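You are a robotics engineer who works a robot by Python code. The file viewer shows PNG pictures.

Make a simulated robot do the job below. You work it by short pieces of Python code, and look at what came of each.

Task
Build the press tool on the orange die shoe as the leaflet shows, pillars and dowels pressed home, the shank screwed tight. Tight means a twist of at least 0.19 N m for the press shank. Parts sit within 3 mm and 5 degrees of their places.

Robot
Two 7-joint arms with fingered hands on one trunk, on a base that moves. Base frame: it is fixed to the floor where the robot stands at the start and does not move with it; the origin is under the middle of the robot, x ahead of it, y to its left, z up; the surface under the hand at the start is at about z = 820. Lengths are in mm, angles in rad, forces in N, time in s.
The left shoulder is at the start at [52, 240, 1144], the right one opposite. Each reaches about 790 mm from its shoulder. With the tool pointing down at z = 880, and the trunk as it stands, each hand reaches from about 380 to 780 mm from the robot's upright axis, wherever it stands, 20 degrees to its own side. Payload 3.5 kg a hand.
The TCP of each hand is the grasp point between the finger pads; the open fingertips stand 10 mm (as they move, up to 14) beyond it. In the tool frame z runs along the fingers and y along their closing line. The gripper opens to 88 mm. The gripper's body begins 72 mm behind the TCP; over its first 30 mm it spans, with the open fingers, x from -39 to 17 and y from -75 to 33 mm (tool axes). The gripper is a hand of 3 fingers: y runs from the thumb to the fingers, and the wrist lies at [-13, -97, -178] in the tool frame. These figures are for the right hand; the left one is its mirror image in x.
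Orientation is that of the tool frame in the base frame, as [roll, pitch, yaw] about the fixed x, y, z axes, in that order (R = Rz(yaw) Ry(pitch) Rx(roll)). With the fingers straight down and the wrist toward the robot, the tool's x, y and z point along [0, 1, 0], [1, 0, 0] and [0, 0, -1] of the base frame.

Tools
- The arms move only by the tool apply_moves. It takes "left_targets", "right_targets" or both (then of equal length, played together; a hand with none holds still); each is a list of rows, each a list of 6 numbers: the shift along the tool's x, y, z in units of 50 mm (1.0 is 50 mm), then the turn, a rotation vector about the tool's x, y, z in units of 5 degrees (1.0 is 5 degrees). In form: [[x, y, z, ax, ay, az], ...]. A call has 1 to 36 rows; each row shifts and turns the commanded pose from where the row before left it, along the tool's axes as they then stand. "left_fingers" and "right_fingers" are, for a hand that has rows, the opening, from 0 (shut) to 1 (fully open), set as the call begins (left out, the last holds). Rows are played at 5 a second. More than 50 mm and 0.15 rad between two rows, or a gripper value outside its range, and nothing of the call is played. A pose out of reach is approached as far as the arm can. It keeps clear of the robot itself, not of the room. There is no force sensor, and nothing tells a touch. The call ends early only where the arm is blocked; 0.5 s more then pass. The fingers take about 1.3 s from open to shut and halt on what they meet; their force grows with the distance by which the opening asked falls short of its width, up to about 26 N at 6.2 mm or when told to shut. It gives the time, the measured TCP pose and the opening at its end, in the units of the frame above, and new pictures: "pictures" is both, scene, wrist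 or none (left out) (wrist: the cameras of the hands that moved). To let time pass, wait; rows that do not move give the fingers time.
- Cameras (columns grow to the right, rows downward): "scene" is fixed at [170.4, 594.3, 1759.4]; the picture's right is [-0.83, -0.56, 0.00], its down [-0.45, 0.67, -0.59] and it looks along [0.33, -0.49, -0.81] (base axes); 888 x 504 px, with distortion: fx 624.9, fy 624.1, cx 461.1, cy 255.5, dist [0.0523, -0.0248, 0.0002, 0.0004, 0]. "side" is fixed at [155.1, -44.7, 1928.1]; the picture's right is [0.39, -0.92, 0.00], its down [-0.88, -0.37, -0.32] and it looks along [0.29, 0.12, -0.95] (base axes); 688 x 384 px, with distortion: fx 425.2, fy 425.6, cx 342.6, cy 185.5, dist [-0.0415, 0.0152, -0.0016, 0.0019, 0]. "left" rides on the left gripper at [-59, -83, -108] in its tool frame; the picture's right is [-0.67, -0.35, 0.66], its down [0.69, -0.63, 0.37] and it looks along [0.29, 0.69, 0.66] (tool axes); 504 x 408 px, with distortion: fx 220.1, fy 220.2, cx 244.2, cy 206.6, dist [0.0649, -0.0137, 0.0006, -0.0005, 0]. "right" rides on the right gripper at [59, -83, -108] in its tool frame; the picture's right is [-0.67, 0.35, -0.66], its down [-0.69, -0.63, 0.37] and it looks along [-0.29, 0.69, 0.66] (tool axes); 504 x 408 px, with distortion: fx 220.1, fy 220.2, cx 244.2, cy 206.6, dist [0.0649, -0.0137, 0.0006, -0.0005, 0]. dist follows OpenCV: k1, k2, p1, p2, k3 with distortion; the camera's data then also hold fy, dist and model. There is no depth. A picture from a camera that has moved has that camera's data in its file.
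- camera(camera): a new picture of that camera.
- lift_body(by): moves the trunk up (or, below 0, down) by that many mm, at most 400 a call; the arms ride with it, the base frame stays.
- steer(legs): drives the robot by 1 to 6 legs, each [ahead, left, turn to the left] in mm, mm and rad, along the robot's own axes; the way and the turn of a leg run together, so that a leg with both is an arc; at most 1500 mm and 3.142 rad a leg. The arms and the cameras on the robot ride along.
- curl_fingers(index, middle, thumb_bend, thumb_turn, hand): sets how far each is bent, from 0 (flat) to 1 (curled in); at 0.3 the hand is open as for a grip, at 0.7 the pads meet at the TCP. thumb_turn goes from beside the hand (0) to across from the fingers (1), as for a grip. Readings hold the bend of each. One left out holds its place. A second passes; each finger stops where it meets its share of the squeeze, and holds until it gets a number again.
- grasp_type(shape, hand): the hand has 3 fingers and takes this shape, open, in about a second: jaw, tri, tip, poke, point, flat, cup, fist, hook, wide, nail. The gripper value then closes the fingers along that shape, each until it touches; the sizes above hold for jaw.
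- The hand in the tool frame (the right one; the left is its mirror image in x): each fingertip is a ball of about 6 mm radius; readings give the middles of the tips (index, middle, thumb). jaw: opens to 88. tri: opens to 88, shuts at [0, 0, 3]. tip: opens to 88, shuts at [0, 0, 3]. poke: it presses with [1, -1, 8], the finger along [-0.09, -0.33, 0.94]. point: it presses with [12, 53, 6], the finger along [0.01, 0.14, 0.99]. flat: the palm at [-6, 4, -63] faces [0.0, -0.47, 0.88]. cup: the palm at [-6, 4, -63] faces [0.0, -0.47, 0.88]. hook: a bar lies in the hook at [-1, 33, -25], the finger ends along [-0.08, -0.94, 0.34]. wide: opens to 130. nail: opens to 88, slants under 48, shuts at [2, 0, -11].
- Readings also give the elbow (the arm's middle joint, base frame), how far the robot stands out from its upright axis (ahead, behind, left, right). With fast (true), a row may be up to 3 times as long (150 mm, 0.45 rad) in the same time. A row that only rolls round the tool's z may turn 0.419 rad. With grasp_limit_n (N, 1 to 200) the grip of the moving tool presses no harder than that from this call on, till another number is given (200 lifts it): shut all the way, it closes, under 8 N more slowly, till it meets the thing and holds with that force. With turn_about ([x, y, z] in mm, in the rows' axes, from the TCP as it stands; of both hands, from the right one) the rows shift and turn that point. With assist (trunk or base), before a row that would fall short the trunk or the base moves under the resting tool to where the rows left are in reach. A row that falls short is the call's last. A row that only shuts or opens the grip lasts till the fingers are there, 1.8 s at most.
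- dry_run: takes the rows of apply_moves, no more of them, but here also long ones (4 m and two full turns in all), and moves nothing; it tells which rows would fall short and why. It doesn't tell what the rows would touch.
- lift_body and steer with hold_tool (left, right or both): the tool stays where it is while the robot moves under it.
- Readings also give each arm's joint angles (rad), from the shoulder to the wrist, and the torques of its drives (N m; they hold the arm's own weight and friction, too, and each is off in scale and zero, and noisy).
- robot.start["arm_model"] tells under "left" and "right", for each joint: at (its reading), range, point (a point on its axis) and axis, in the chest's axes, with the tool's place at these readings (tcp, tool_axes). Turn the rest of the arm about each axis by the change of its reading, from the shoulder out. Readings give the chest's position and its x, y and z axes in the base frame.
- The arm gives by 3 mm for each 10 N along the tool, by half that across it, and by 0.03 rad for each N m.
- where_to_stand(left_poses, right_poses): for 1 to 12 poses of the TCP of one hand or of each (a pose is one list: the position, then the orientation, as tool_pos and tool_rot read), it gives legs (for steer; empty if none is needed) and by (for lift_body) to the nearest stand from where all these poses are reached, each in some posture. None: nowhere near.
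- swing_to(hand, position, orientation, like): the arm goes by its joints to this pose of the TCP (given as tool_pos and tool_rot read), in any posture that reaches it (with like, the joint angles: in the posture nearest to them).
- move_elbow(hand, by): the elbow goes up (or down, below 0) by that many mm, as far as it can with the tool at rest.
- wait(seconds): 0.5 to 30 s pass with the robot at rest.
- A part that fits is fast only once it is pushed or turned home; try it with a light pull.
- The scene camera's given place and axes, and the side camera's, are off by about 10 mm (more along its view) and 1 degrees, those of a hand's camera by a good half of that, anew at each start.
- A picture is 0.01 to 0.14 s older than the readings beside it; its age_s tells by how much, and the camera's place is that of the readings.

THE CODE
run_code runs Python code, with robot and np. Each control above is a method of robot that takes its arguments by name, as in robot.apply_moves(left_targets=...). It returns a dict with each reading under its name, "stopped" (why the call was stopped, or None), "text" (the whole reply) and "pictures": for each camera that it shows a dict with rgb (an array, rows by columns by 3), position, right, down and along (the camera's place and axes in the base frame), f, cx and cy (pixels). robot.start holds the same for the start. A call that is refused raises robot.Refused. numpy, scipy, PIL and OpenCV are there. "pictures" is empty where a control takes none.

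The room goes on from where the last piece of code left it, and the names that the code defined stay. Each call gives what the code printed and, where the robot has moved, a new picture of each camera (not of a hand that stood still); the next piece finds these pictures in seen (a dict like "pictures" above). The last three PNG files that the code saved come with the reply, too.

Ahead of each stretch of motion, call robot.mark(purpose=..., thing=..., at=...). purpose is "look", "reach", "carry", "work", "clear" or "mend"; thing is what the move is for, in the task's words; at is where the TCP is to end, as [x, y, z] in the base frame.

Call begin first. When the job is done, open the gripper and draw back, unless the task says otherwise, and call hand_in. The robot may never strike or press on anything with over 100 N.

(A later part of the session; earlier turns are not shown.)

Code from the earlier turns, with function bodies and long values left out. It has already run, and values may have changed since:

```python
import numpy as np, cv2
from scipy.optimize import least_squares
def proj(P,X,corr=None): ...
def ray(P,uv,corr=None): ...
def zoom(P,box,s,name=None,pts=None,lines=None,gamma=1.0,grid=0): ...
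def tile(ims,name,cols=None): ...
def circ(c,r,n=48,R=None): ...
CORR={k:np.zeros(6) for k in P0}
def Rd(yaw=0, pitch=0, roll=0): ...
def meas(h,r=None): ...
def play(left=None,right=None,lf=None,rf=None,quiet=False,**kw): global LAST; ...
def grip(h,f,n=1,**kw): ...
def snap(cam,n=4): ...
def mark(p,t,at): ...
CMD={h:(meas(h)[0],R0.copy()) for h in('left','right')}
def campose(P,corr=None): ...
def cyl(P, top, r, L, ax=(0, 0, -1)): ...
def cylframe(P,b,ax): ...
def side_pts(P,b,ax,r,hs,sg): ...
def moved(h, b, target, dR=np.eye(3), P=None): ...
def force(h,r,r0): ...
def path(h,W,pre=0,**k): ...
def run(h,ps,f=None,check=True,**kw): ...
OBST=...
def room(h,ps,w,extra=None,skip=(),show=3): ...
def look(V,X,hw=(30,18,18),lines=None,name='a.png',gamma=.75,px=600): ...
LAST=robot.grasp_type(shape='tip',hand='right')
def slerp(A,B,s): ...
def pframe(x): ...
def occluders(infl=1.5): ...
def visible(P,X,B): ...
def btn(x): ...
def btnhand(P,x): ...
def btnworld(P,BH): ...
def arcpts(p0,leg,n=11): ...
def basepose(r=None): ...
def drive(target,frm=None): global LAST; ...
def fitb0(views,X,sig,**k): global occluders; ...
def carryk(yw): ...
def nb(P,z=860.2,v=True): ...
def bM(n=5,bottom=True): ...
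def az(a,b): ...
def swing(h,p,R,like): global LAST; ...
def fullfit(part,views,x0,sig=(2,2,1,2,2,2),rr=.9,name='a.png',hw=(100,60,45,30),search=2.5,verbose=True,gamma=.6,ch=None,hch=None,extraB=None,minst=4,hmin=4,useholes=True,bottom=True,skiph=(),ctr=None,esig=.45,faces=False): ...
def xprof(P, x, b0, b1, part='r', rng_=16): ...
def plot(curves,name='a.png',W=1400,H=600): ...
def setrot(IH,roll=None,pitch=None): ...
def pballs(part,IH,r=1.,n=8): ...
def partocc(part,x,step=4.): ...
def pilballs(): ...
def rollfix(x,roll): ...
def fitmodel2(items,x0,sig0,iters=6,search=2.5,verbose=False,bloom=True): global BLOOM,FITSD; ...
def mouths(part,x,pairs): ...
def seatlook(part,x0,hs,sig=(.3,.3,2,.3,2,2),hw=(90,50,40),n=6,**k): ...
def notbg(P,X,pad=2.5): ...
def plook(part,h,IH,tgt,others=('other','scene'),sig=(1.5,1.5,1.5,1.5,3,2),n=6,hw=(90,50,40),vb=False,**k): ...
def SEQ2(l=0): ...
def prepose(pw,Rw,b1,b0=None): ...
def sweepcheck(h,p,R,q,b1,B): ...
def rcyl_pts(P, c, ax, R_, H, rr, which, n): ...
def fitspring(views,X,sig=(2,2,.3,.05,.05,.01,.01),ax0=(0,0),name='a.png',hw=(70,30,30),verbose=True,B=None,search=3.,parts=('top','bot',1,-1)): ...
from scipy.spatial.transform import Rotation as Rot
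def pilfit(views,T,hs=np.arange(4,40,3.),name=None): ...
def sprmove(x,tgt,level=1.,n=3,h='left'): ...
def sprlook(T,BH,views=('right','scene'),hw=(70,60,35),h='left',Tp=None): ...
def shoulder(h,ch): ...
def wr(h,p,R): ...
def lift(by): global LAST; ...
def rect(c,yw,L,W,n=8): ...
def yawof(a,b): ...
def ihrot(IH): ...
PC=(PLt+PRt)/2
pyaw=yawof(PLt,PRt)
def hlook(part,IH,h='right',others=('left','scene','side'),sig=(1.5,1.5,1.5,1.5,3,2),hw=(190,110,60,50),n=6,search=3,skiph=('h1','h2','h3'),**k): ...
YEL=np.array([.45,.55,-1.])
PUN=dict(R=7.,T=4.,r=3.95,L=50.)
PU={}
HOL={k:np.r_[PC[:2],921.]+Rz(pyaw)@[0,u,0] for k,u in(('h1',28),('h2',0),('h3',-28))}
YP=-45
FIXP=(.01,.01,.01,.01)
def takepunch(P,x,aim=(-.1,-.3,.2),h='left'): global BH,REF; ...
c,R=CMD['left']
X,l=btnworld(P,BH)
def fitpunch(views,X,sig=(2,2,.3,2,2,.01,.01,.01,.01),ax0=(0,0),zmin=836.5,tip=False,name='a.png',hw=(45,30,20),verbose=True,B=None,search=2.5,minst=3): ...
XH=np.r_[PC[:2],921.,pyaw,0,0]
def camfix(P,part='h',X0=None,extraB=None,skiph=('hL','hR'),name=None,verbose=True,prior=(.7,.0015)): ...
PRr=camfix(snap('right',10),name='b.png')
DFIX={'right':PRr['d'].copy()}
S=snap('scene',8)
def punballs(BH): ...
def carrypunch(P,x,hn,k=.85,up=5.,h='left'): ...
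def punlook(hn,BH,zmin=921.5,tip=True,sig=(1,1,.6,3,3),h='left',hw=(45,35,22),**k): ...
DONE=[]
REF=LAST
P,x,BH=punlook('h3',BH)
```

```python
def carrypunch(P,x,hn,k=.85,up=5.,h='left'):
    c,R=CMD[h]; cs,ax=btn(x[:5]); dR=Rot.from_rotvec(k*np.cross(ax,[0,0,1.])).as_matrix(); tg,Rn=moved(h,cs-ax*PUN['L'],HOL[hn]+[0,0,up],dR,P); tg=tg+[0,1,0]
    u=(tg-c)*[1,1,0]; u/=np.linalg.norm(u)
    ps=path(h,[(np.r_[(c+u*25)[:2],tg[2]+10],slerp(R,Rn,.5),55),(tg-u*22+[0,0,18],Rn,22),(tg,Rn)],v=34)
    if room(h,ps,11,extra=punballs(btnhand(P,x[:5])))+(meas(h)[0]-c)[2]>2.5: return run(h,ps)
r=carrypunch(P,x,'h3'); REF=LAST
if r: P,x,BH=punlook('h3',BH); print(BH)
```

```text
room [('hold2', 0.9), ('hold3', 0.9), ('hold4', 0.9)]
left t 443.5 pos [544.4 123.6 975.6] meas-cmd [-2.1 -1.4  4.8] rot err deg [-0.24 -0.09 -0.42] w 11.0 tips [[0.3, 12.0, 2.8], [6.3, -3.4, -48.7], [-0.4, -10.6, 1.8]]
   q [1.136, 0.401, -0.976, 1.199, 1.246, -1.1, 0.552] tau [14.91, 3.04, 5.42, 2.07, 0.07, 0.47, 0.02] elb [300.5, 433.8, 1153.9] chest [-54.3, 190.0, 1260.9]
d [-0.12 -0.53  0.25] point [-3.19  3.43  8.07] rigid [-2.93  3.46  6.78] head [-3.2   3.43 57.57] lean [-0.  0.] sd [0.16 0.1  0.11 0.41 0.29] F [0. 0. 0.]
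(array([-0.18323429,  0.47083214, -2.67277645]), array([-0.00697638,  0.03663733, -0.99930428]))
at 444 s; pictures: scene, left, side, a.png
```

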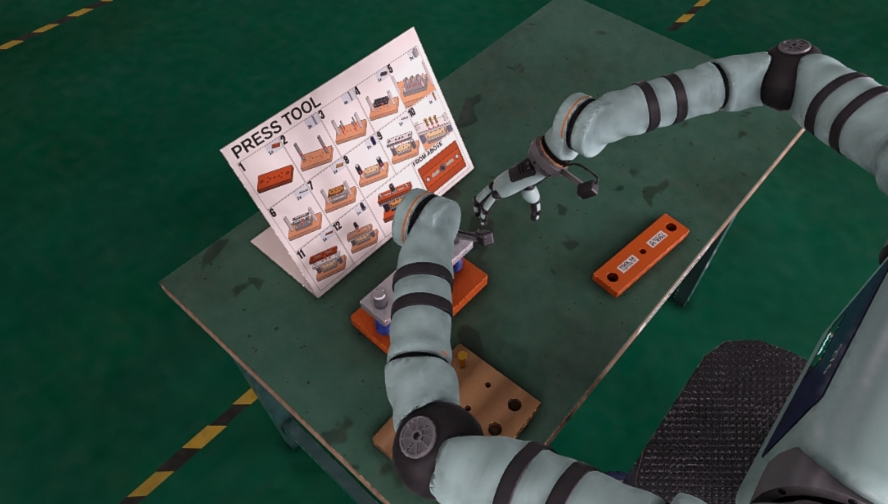

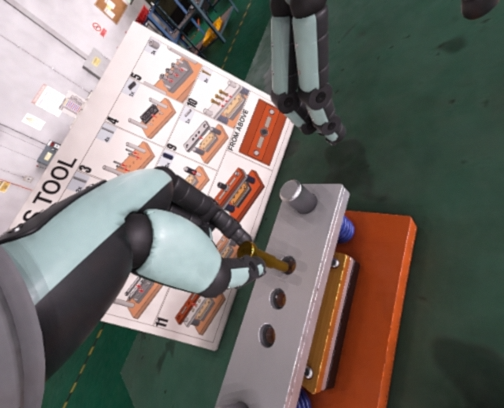

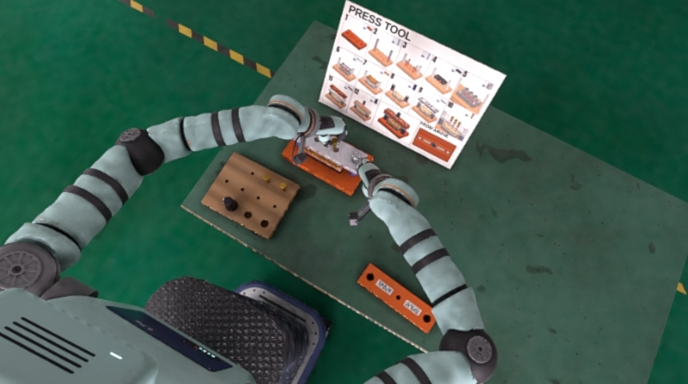

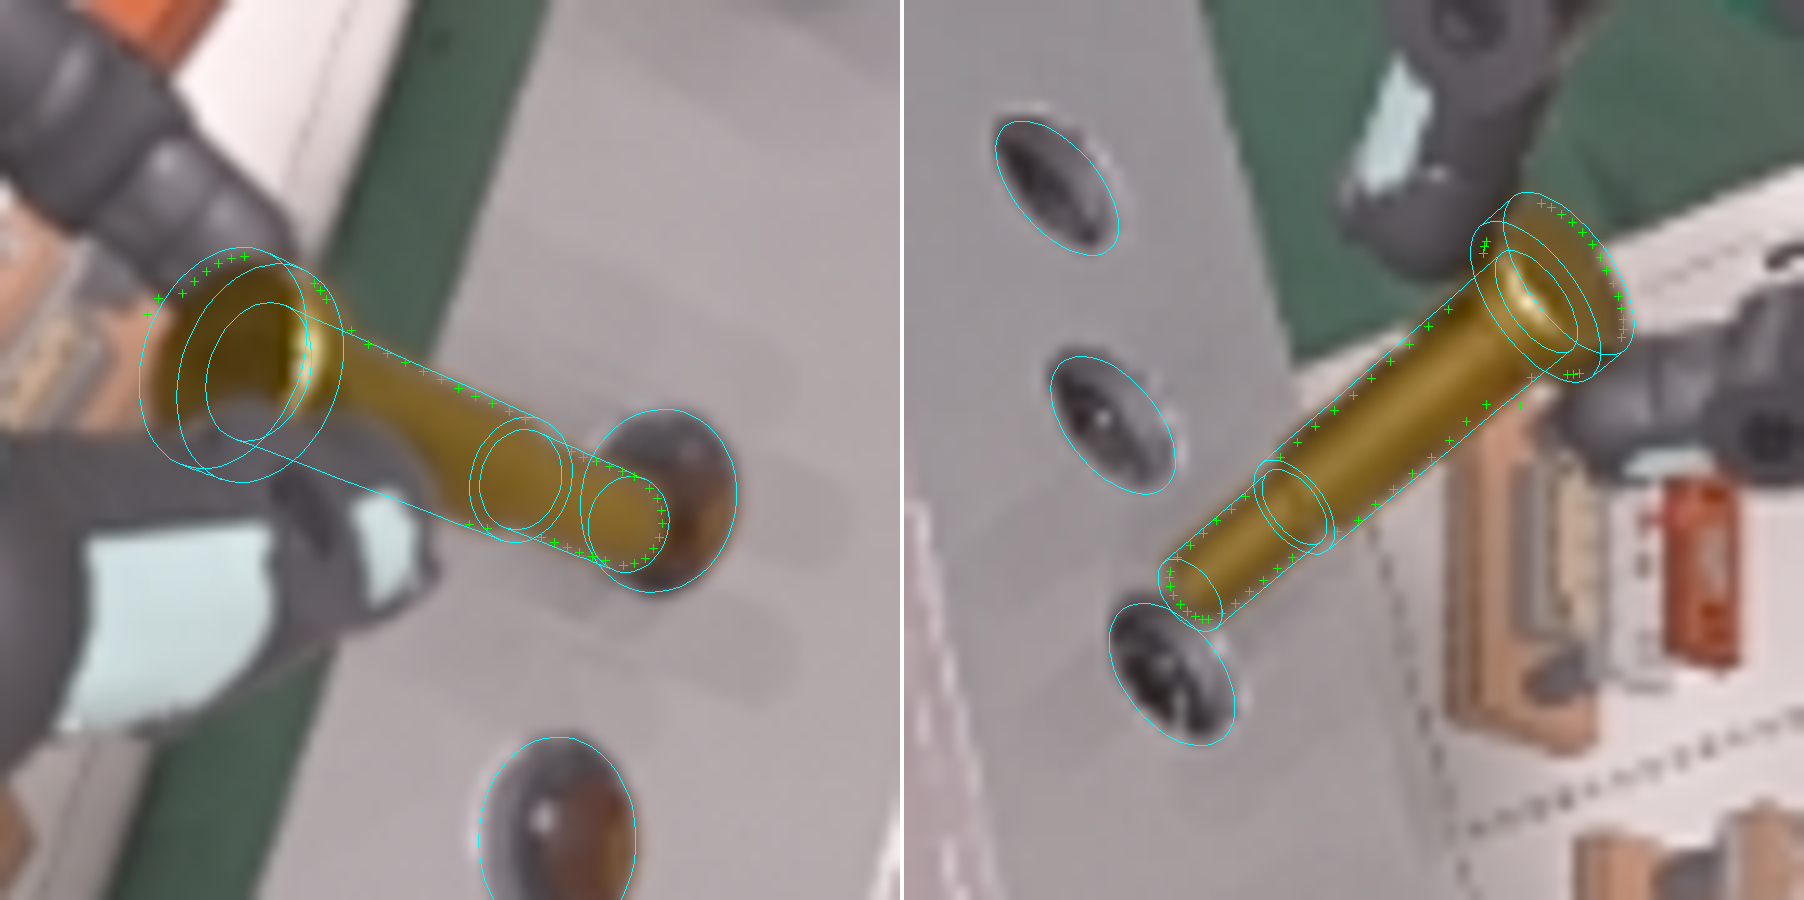

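```python
def punmove(x,hn,z,k=.9,n=3,h='left',lev=0.):
    cs,ax=btn(x[:5]); off=cs-ax*PUN['L']-HOL[hn]; c,R=CMD[h]; d=np.r_[-k*off[:2],z-off[2]]
    return play(**{h:[(c+np.r_[d[:2]*min(1,(i+1)/max(1,n-1)),d[2]*(i+1)/n],R) for i in range(n)]},quiet=True)
r=punmove(x,'h3',.5); P,x,BH=punlook('h3',BH,zmin=920)
```

```text
d [ 0.3  -0.34  1.12] point [ 0.87  0.24 -0.19] rigid [ 0.74  0.21 -0.01] head [ 0.66 -0.02 49.31] lean [-0.4 -0.5] sd [0.17 0.1  0.12 0.42 0.3 ] F [ 0.2 -0.2 -0.4]
at 445 s; pictures: scene, left, side, a.png
```

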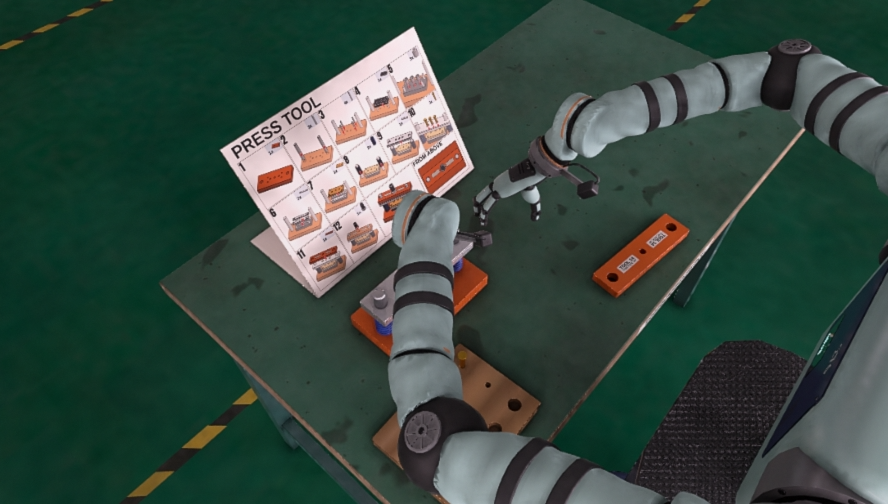

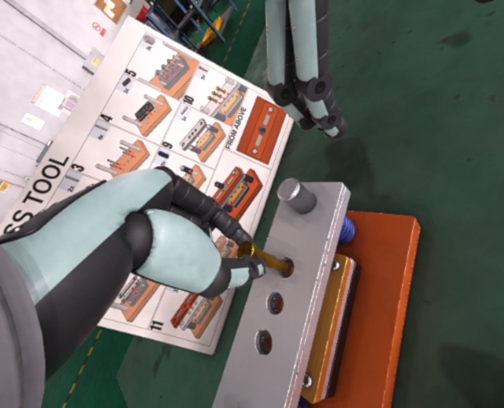

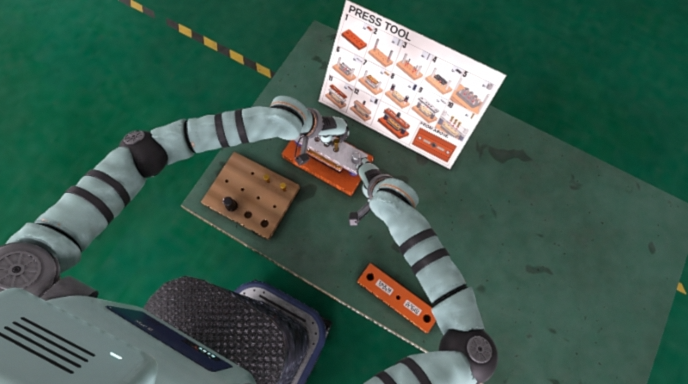

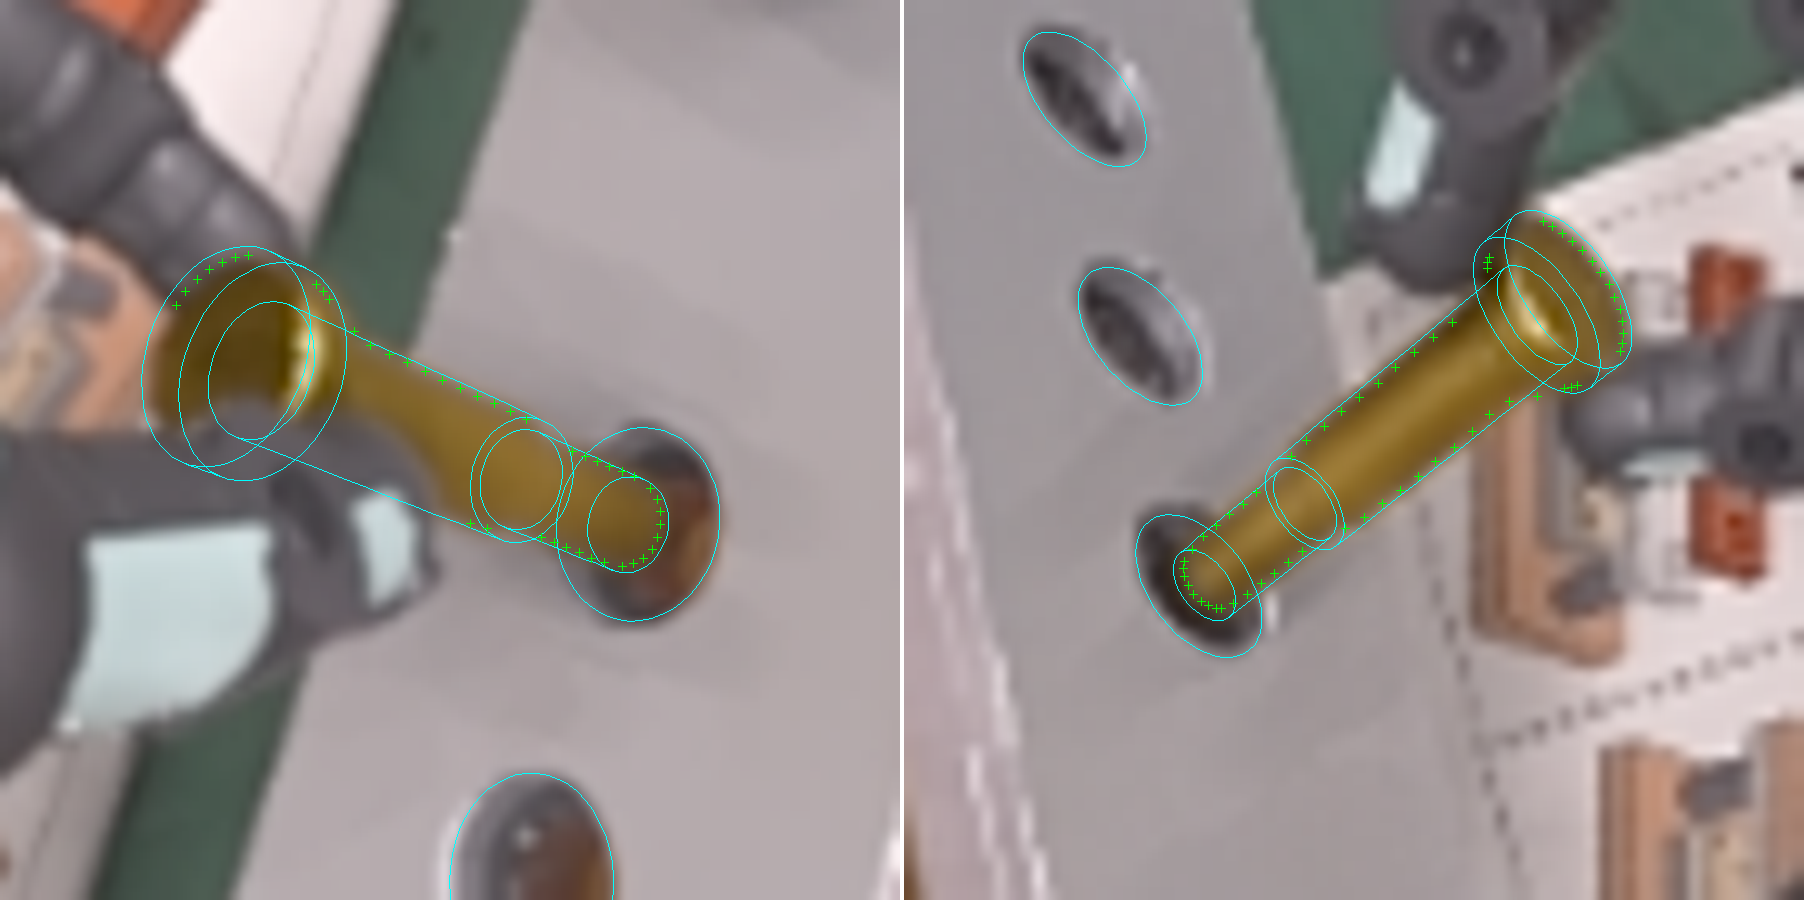

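```python
r=punmove(x,'h3',-7.,k=.6); P,x,BH=punlook('h3',BH,tip=False)
```

```text
d [-0.52 -0.62  0.15] point [-0.33 -0.78 -7.32] rigid [ 0.17 -0.66 -7.05] head [-0.3  -0.89 42.18] lean [ 0.1 -0.2] sd [0.2  0.11 0.18 0.91 0.41] F [-0.8  0.8  0.9]
at 445 s; pictures: scene, left, side, a.png
```

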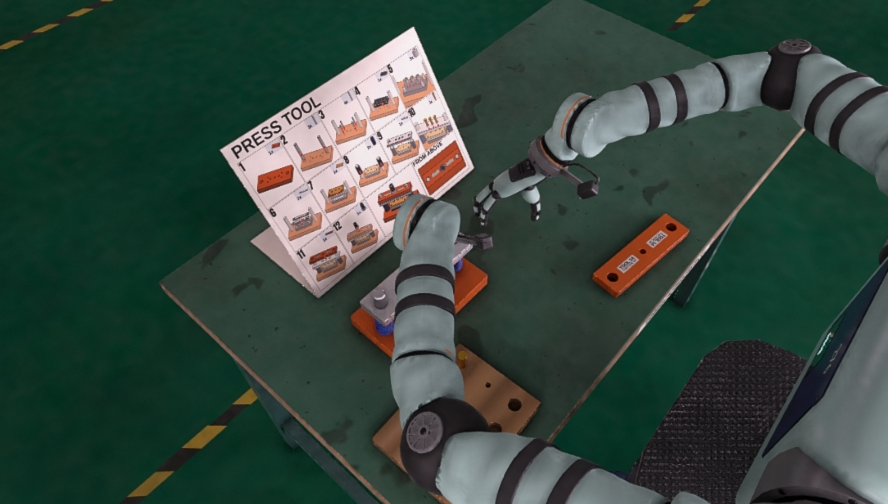

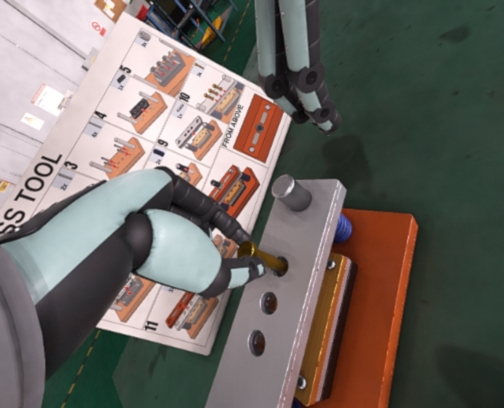

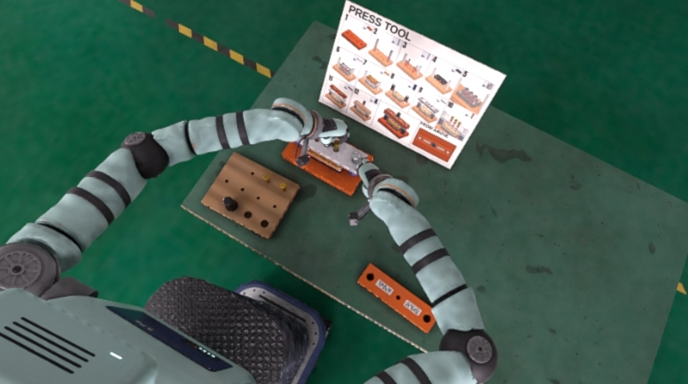

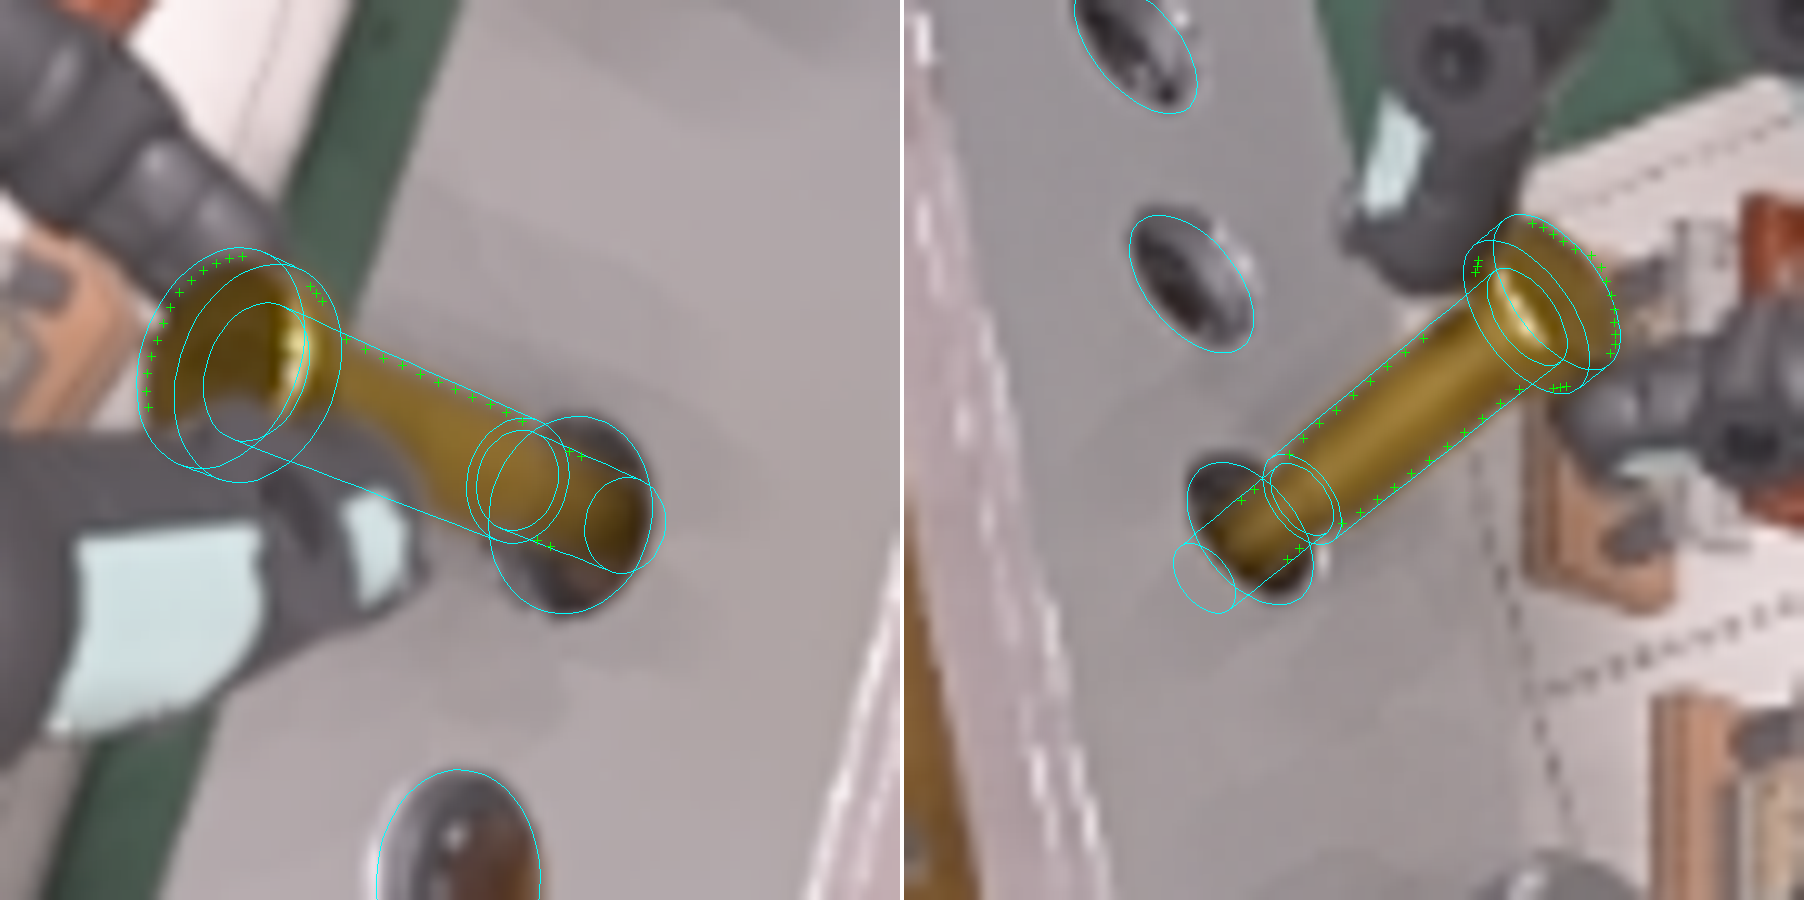

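```python
def punlook(hn,BH,zmin=921.5,tip=True,sig=(1,1,.6,3,3),h='left',hw=(45,35,22),**k):
    P=snap(h,5); X,l=btnworld(P,BH); a=np.r_[l/100,1]; ob=np.array([[*(X-a*q),5.5] for q in range(0,50,4)])
    camfix(P,extraB=ob,skiph=('hL','hR',hn)+tuple(DONE),verbose=False); X,l=btnworld(P,BH); Po=camfix(snap('right',6),extraB=ob,skiph=('hL','hR',hn)+tuple(DONE),verbose=False)
    x=fitpunch([P,Po],X,ax0=l,sig=sig+FIXP,tip=tip,zmin=zmin,hw=hw,verbose=False,search=3.,**k); c,ax=btn(x[:5]); H_=HOL[hn]
    print('d',P['d'][:3].round(1),Po['d'][:3].round(1),'point',(c-ax*PUN['L']-H_).round(2),'shoulder',(c-ax*PUN['step']-H_).round(2),'rigid',(X-a*PUN['L']-H_).round(2),'head',(c-H_).round(2),'lean',x[3:5].round(1),'F',force(h,LAST,REF))
    return P,x,btnhand(P,x[:5])
P,x,BH=punlook('h3',BH,tip=False,name=None)
r=punmove(x,'h3',-17.,k=.8); P,x,BH=punlook('h3',BH,tip=False)
```

```text
d [-0.5 -0.6  0.2] [-0.5  0.7  0. ] point [ 0.59 -0.86 -8.45] shoulder [ 0.62 -0.91  6.55] rigid [-0.29 -0.75 -7.32] head [ 0.68 -1.02 41.05] lean [ 0.2 -0.3] F [-0.8  0.8  0.9]
d [-0.9 -0.9  0.6] [-0.5  0.7  0.3] point [ -0.17  -1.26 -18.29] shoulder [ 0.27 -1.23 -3.3 ] rigid [  0.53  -0.94 -17.78] head [ 1.27 -1.16 31.19] lean [2.9 0.2] F [-0.4  0.4  0.5]
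at 446 s; pictures: scene, left, side, a.png
```

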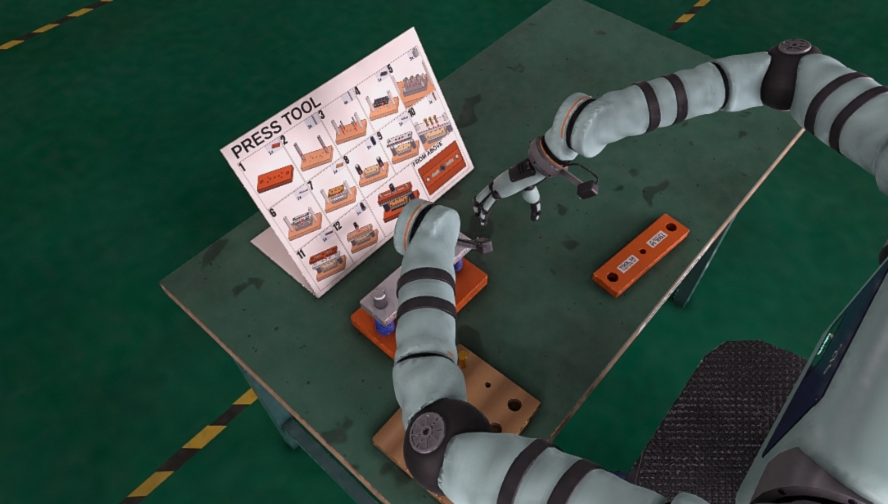

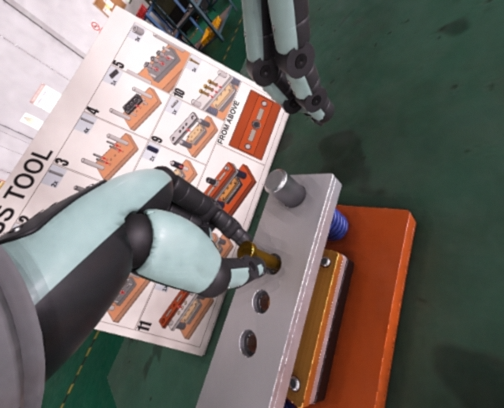

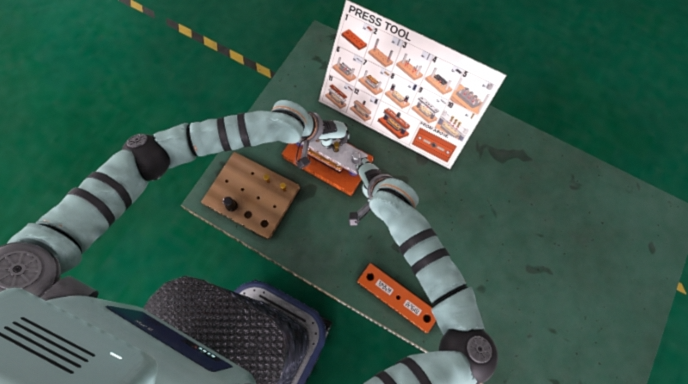

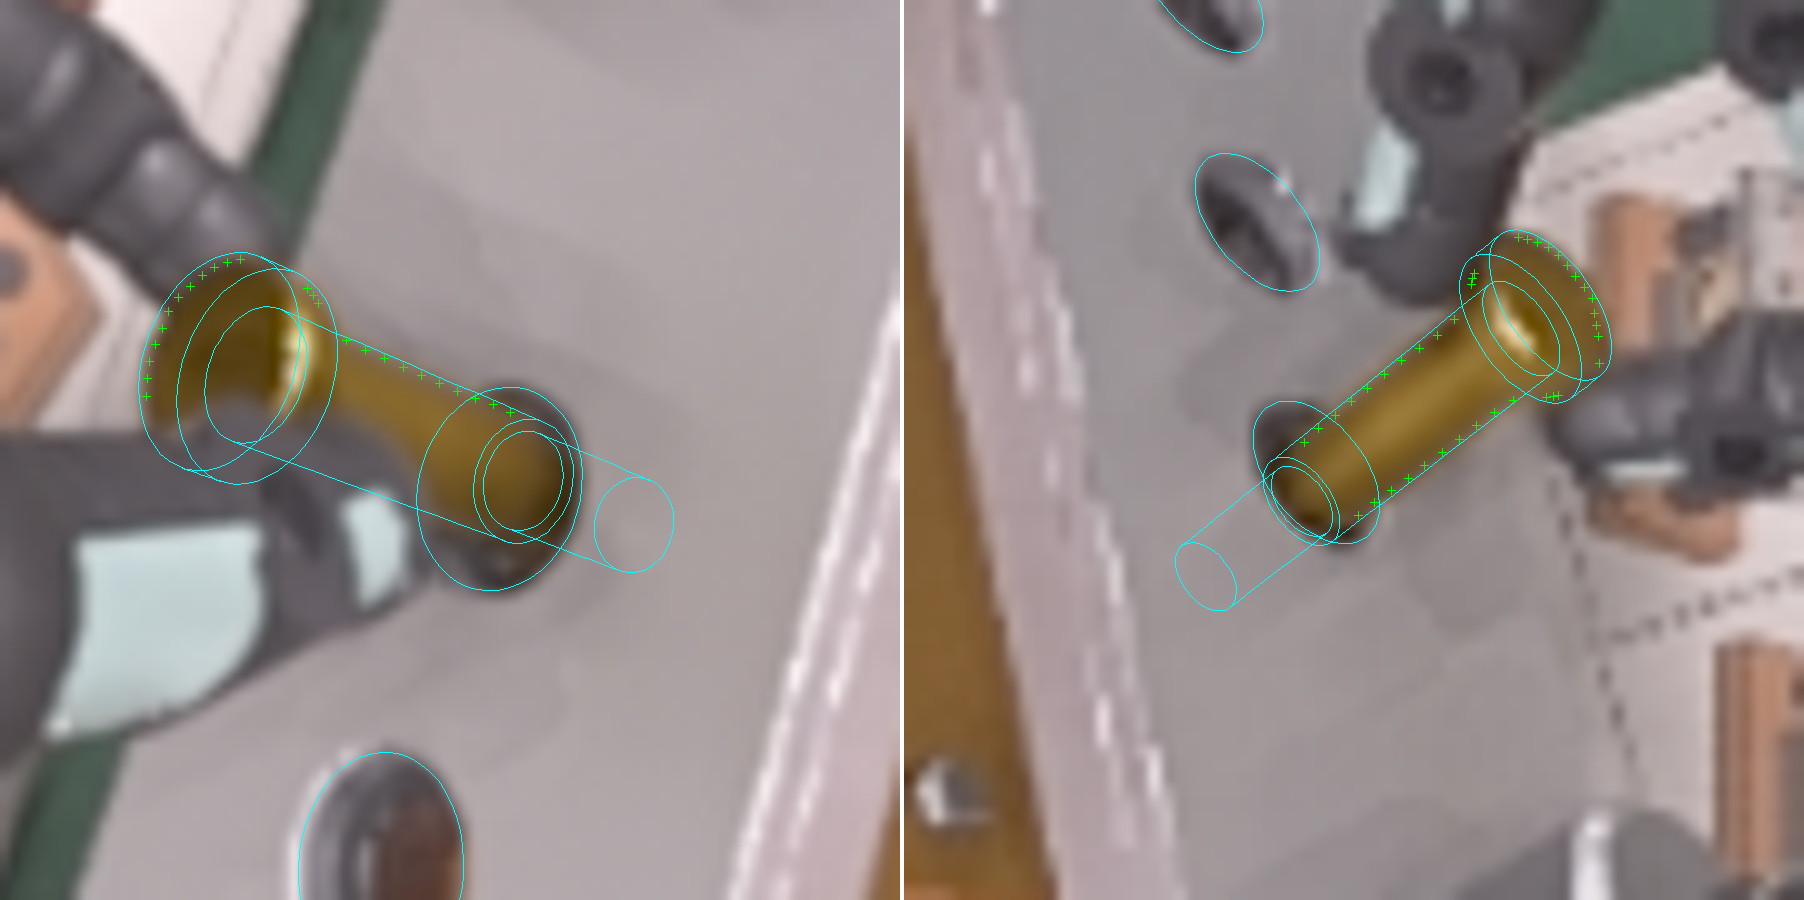

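```python
c,R=CMD['left']; r=play(left=[(c+[-.5,1.2,-z],R) for z in(0,.5,2.5,4.5)],quiet=True); P,x,BH=punlook('h3',BH,tip=False,sig=(1,1,.6,1.5,1.5))
```

```text
d [ 0.4 -0.1  0.3] [-0.5  0.7  0.1] point [ -0.79   0.18 -22.73] shoulder [-0.37  0.37 -7.73] rigid [ -0.76   0.54 -22.84] head [ 0.62  0.8  26.75] lean [2.9 1.3] F [-0.1  0.4  0.7]
at 447 s; pictures: scene, left, side, a.png
```

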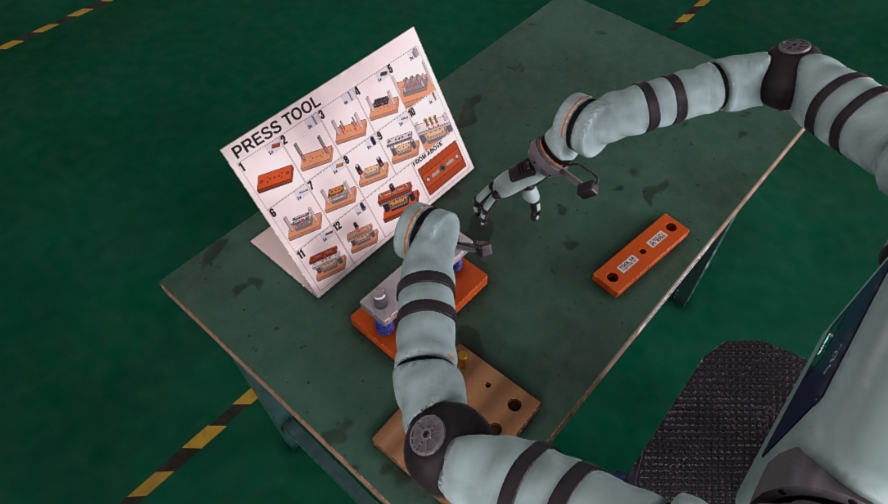

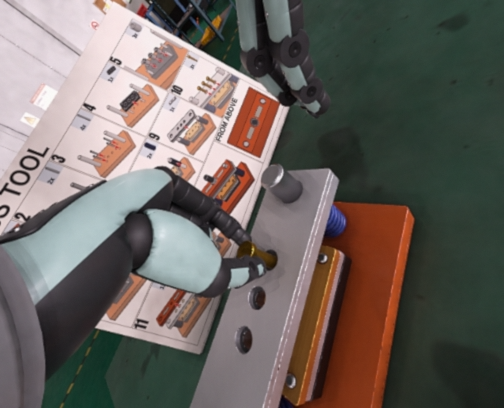

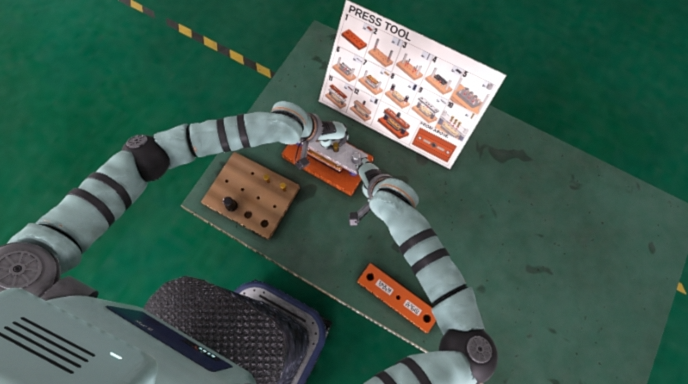

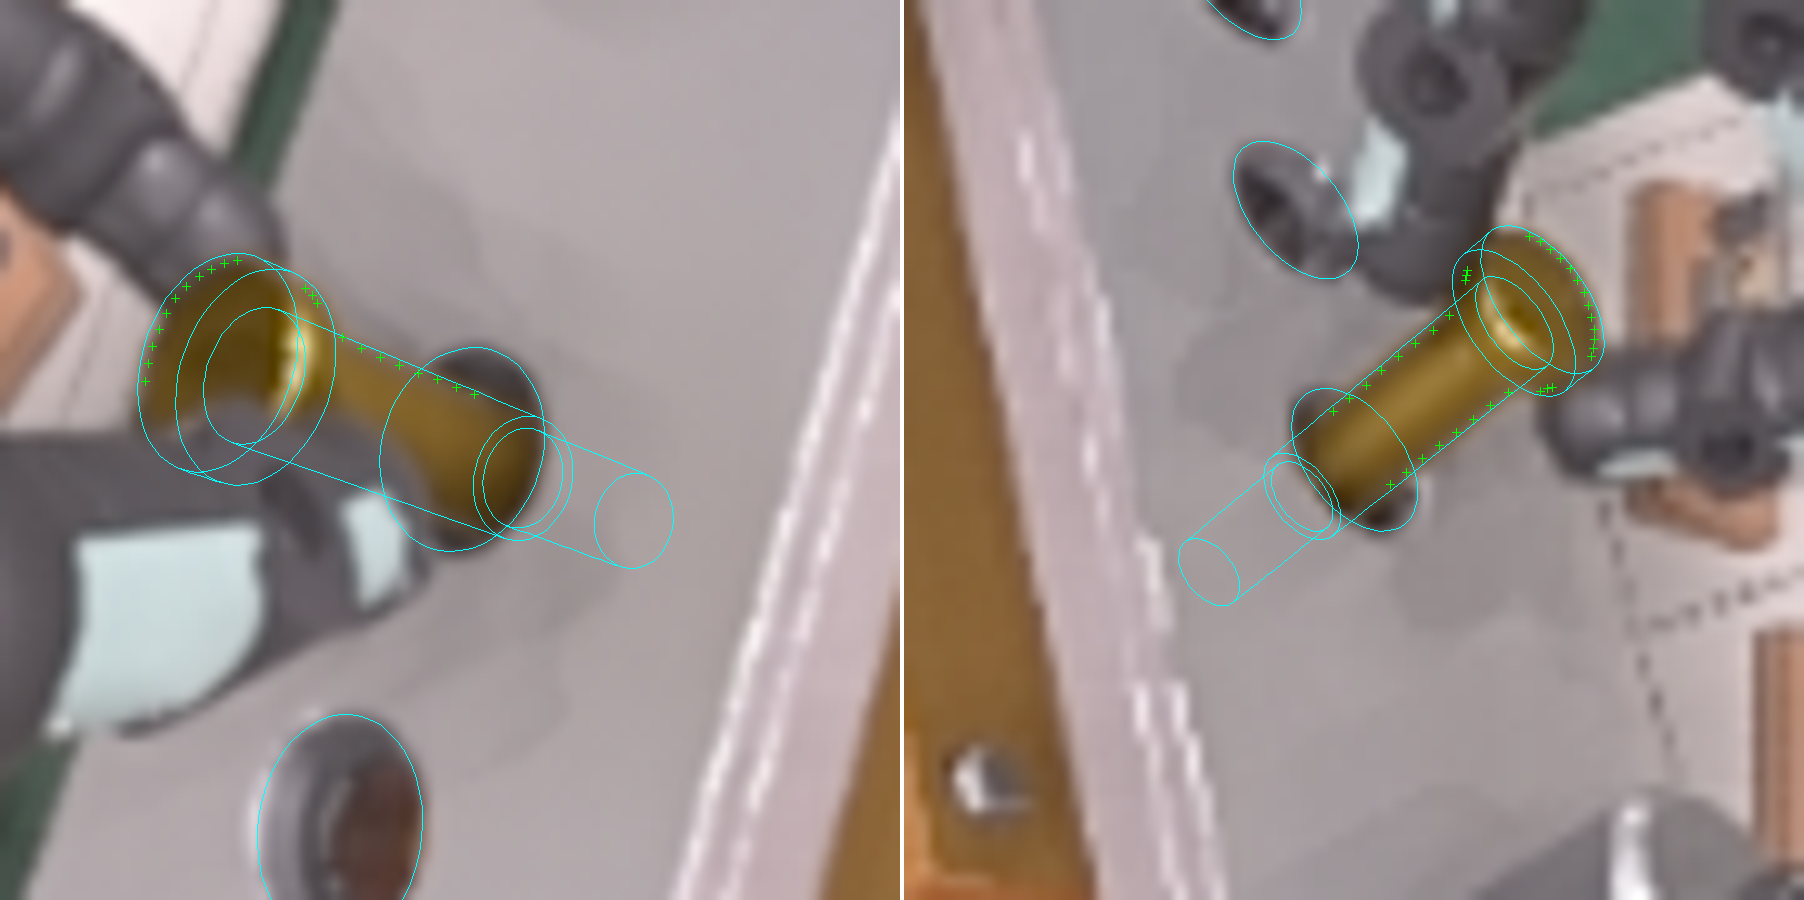

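```python
c,R=CMD['left']; r=play(left=[(c+[-.4,-.5,-z],R) for z in(3,8,12,15)],quiet=True); print(meas('left')[0],force('left',LAST,REF))
mark('clear','punch',meas('left')[0]); r=grip('left',.3,1)
P=snap('left',5); PRr=snap('right',5); camfix(P,skiph=('hL','hR','h3')); camfix(PRr,skiph=('hL','hR','h3'))
look([P,PRr],HOL['h3'],hw=(45,35),px=900,lines=lambda V:[proj(V,circ(H_,7.6)) for H_ in HOL.values()],gamma=.7)
```

```text
[546.1 119.6 933.1] [ 0.3  0.5 -0.2]
left t 449.8 pos [546.2 119.6 933.5] meas-cmd [-1.3 -3.5  5.1] rot err deg [-0.16 -0.26 -0.48] w 25.7 tips [[-0.1, 19.2, 3.6], [7.3, -4.6, -41.6], [-0.3, -18.8, 2.5]]
   q [1.094, 0.339, -0.995, 1.084, 1.19, -0.99, 0.464] tau [15.05, 2.29, 4.69, 2.13, 0.06, 0.41, 0.04] elb [295.7, 421.6, 1140.6] chest [-54.4, 190.1, 1260.9]
camfix left [-0.41 -0.59 -0.01 -0.02  0.05 -0.05] [0.12 0.06 0.12]
camfix right [ 0.46  0.4   0.51 -0.02  0.01 -0.01] [0.45 0.29 0.41]
at 450 s; pictures: scene, left, side, a.png
```

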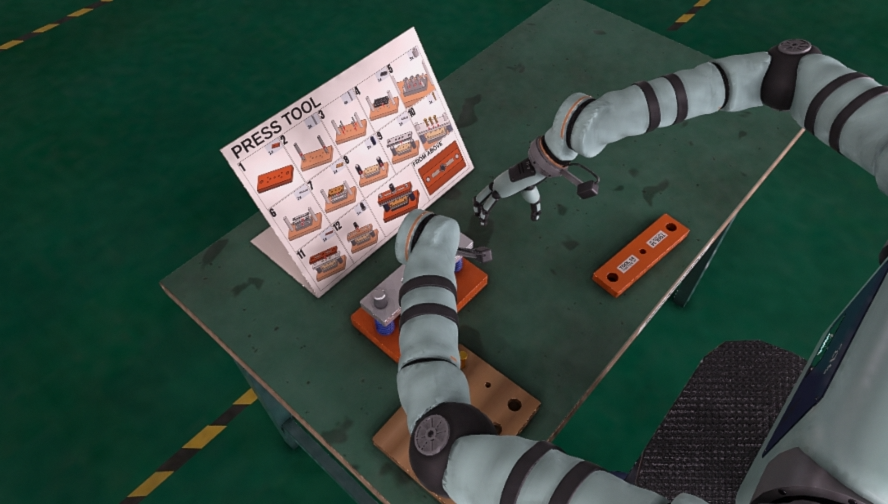

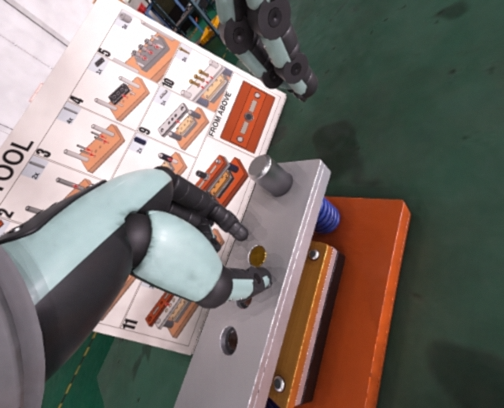

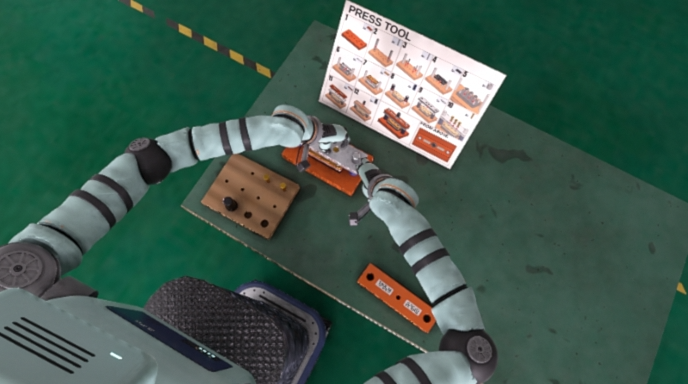

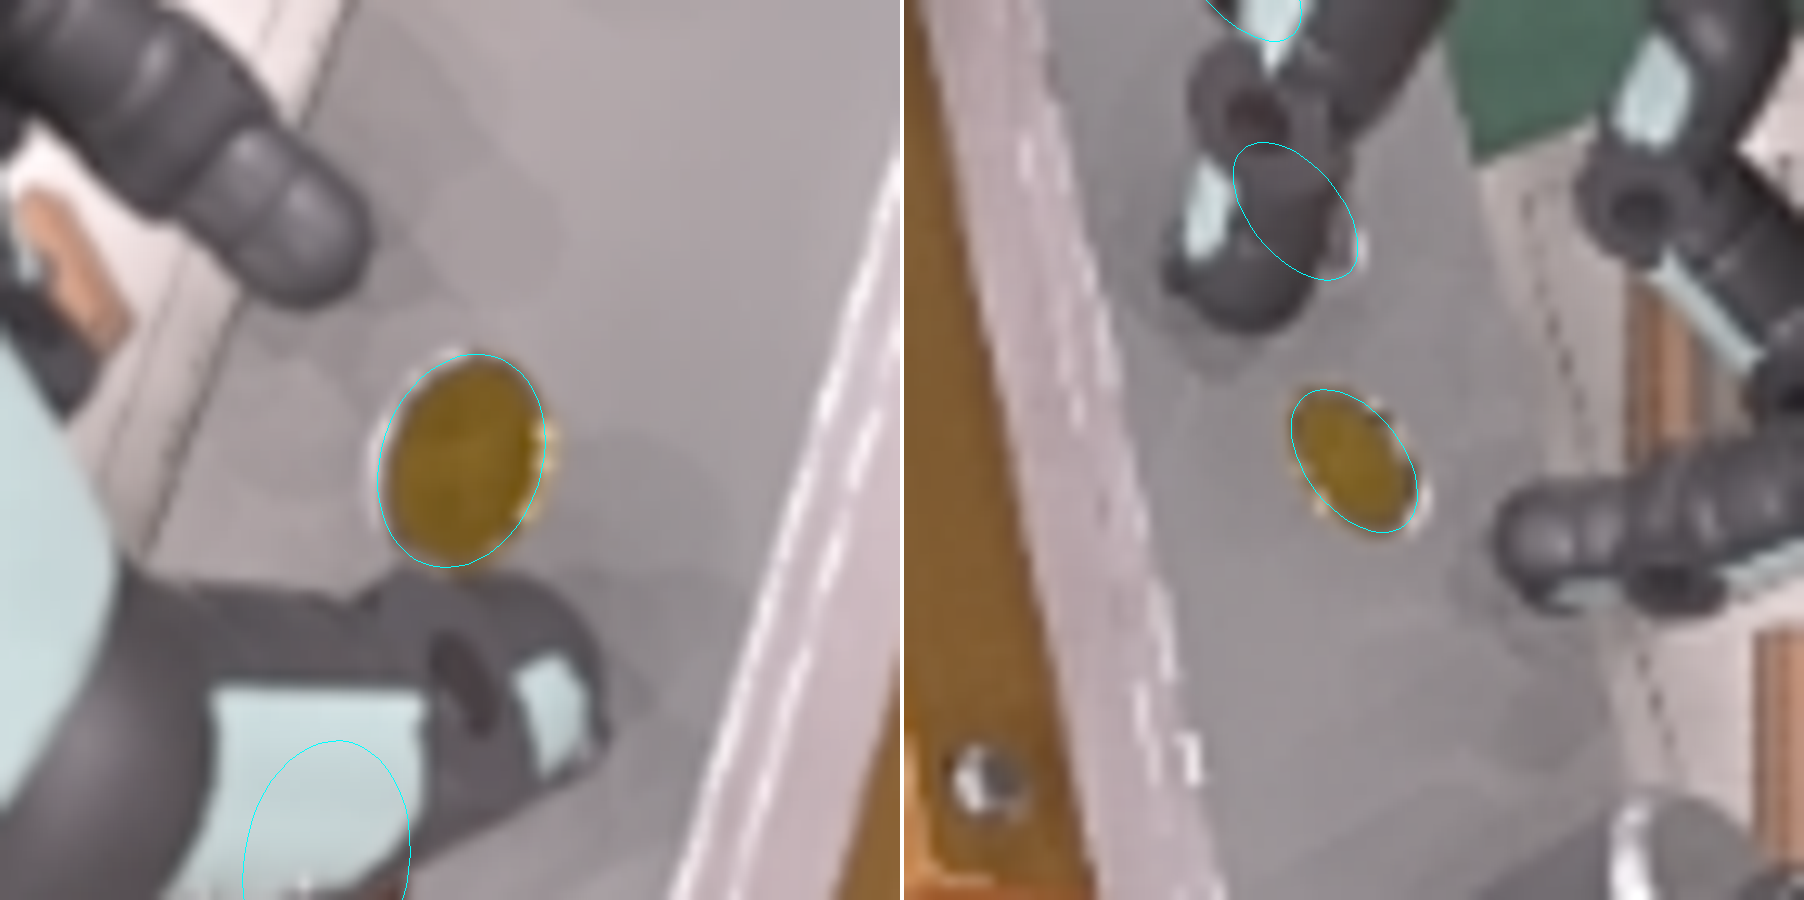

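```python
DONE=['h3']
def reachpunch(k,h='left'):
    mark('reach','punch',PU[k][:3]); c,R=CMD[h]; Rn=Rd(YP); tg=PU[k][:3]+[0,0,15]-np.array([1,-.5,2.3]); u=(tg-c)*[1,1,0]; u/=np.linalg.norm(u)
    ps=path(h,[(c+u*12+[0,0,26],R,18),(tg-u*14+[0,0,48],Rn,35),(tg,Rn)],v=34); room(h,ps[1:],28)
    r=run(h,ps,f=.34); P=snap(h,5); x=fitpunch([P],np.r_[PU[k][:2],874.1],sig=(2,2,.2,1,1)+FIXP,zmin=844,name=None); print(btnhand(P,x[:5])[0].round(2)); return P,x
def liftpunch(k,hn,x,h='left'):
    global BH
    mark('carry','punch',HOL[hn]+[0,0,55]); OBST.pop(k,None); c,R=CMD[h]; d=np.clip(PU[k][:2]+[.3,0]-x[:2],-1.2,1.2)*.6
    r=play(**{h:[(c+np.r_[d,z],R) for z in(3,8,16,25)]},quiet=True); P=snap(h,6); Po=camfix(snap('right',6),skiph=('hL','hR')+tuple(DONE),verbose=False); X,l=btnworld(P,BH)
    x=fitpunch([P,Po],X,ax0=l,sig=(1,1,.8,4,4)+FIXP,tip=True,hw=(45,35),search=3.5); BH=btnhand(P,x[:5]); print(BH[0].round(2),BH[1].round(3),LAST['left_gripper_width']); return P,x
P,x=reachpunch('pu2'); P,x=takepunch(P,x,aim=(-.1,-.3,.6))
if x is not None: P,x=liftpunch('pu2','h2',x)
```

```text
room [('hold4', 4.8), ('hold5', 4.8), ('hold6', 4.8)]
left t 452.7 pos [427.1 262.5 891.3] meas-cmd [ 2.3 -3.5  4.2] rot err deg [-0.27 -0.1  -0.6 ] w 30.1 tips [[1.0, 20.2, 3.1], [8.2, -3.2, -38.9], [-0.4, -21.4, 2.9]]
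   q [0.712, 0.82, -1.004, 1.815, 1.025, -1.025, 0.7] tau [11.24, 3.88, 5.09, 2.34, -0.09, 0.36, 0.05] elb [216.9, 588.6, 1110.3] chest [-54.8, 191.2, 1262.5]
punch [426.85 265.55 874.1    0.13   0.2    7.45   3.8    4.72  49.5 ] sd [0.21 0.13 0.2  0.98 0.6  0.01 0.01 0.01 0.01] [('le', 30)] [-0.18]
[ 2.21 -2.13 16.69]
in tool [ 0.18 -0.21  0.33] F [ 0.9 -0.6 -0.9]
left t 455.7 pos [426.8 266.  874.5] meas-cmd [ 1.6 -2.9  3.5] rot err deg [-0.27 -0.1  -0.6 ] w 9.7 tips [[0.4, 11.4, 2.8], [8.0, -1.9, -46.9], [0.6, -11.7, 2.6]]
   q [0.689, 0.808, -1.012, 1.778, 0.995, -0.983, 0.668] tau [11.01, 4.03, 5.28, 2.6, 0.02, 0.35, 0.05] elb [213.3, 587.3, 1104.1] chest [-54.8, 191.2, 1262.5]
punch [426.09 265.63 874.09  -0.46   1.09   7.45   3.8    4.72  49.5 ] sd [0.28 0.19 0.2  2.57 0.9  0.01 0.01 0.01 0.01] [('le', 25)] [-0.18]
held [-0.16 -0.43  0.42] [ 0.    -0.005 -1.   ]
punch [424.86 265.83 898.97  -0.66  -0.94   7.45   3.8    4.72  49.5 ] sd [0.1  0.12 0.1  0.29 0.33 0.01 0.01 0.01 0.01] [('le', 46), ('ri', 60)] [-0.39 -0.36]
[0.12 0.94 1.21] [-0.015  0.008 -1.   ] 9.8
at 457 s; pictures: scene, left, side, b.png, a.png
```

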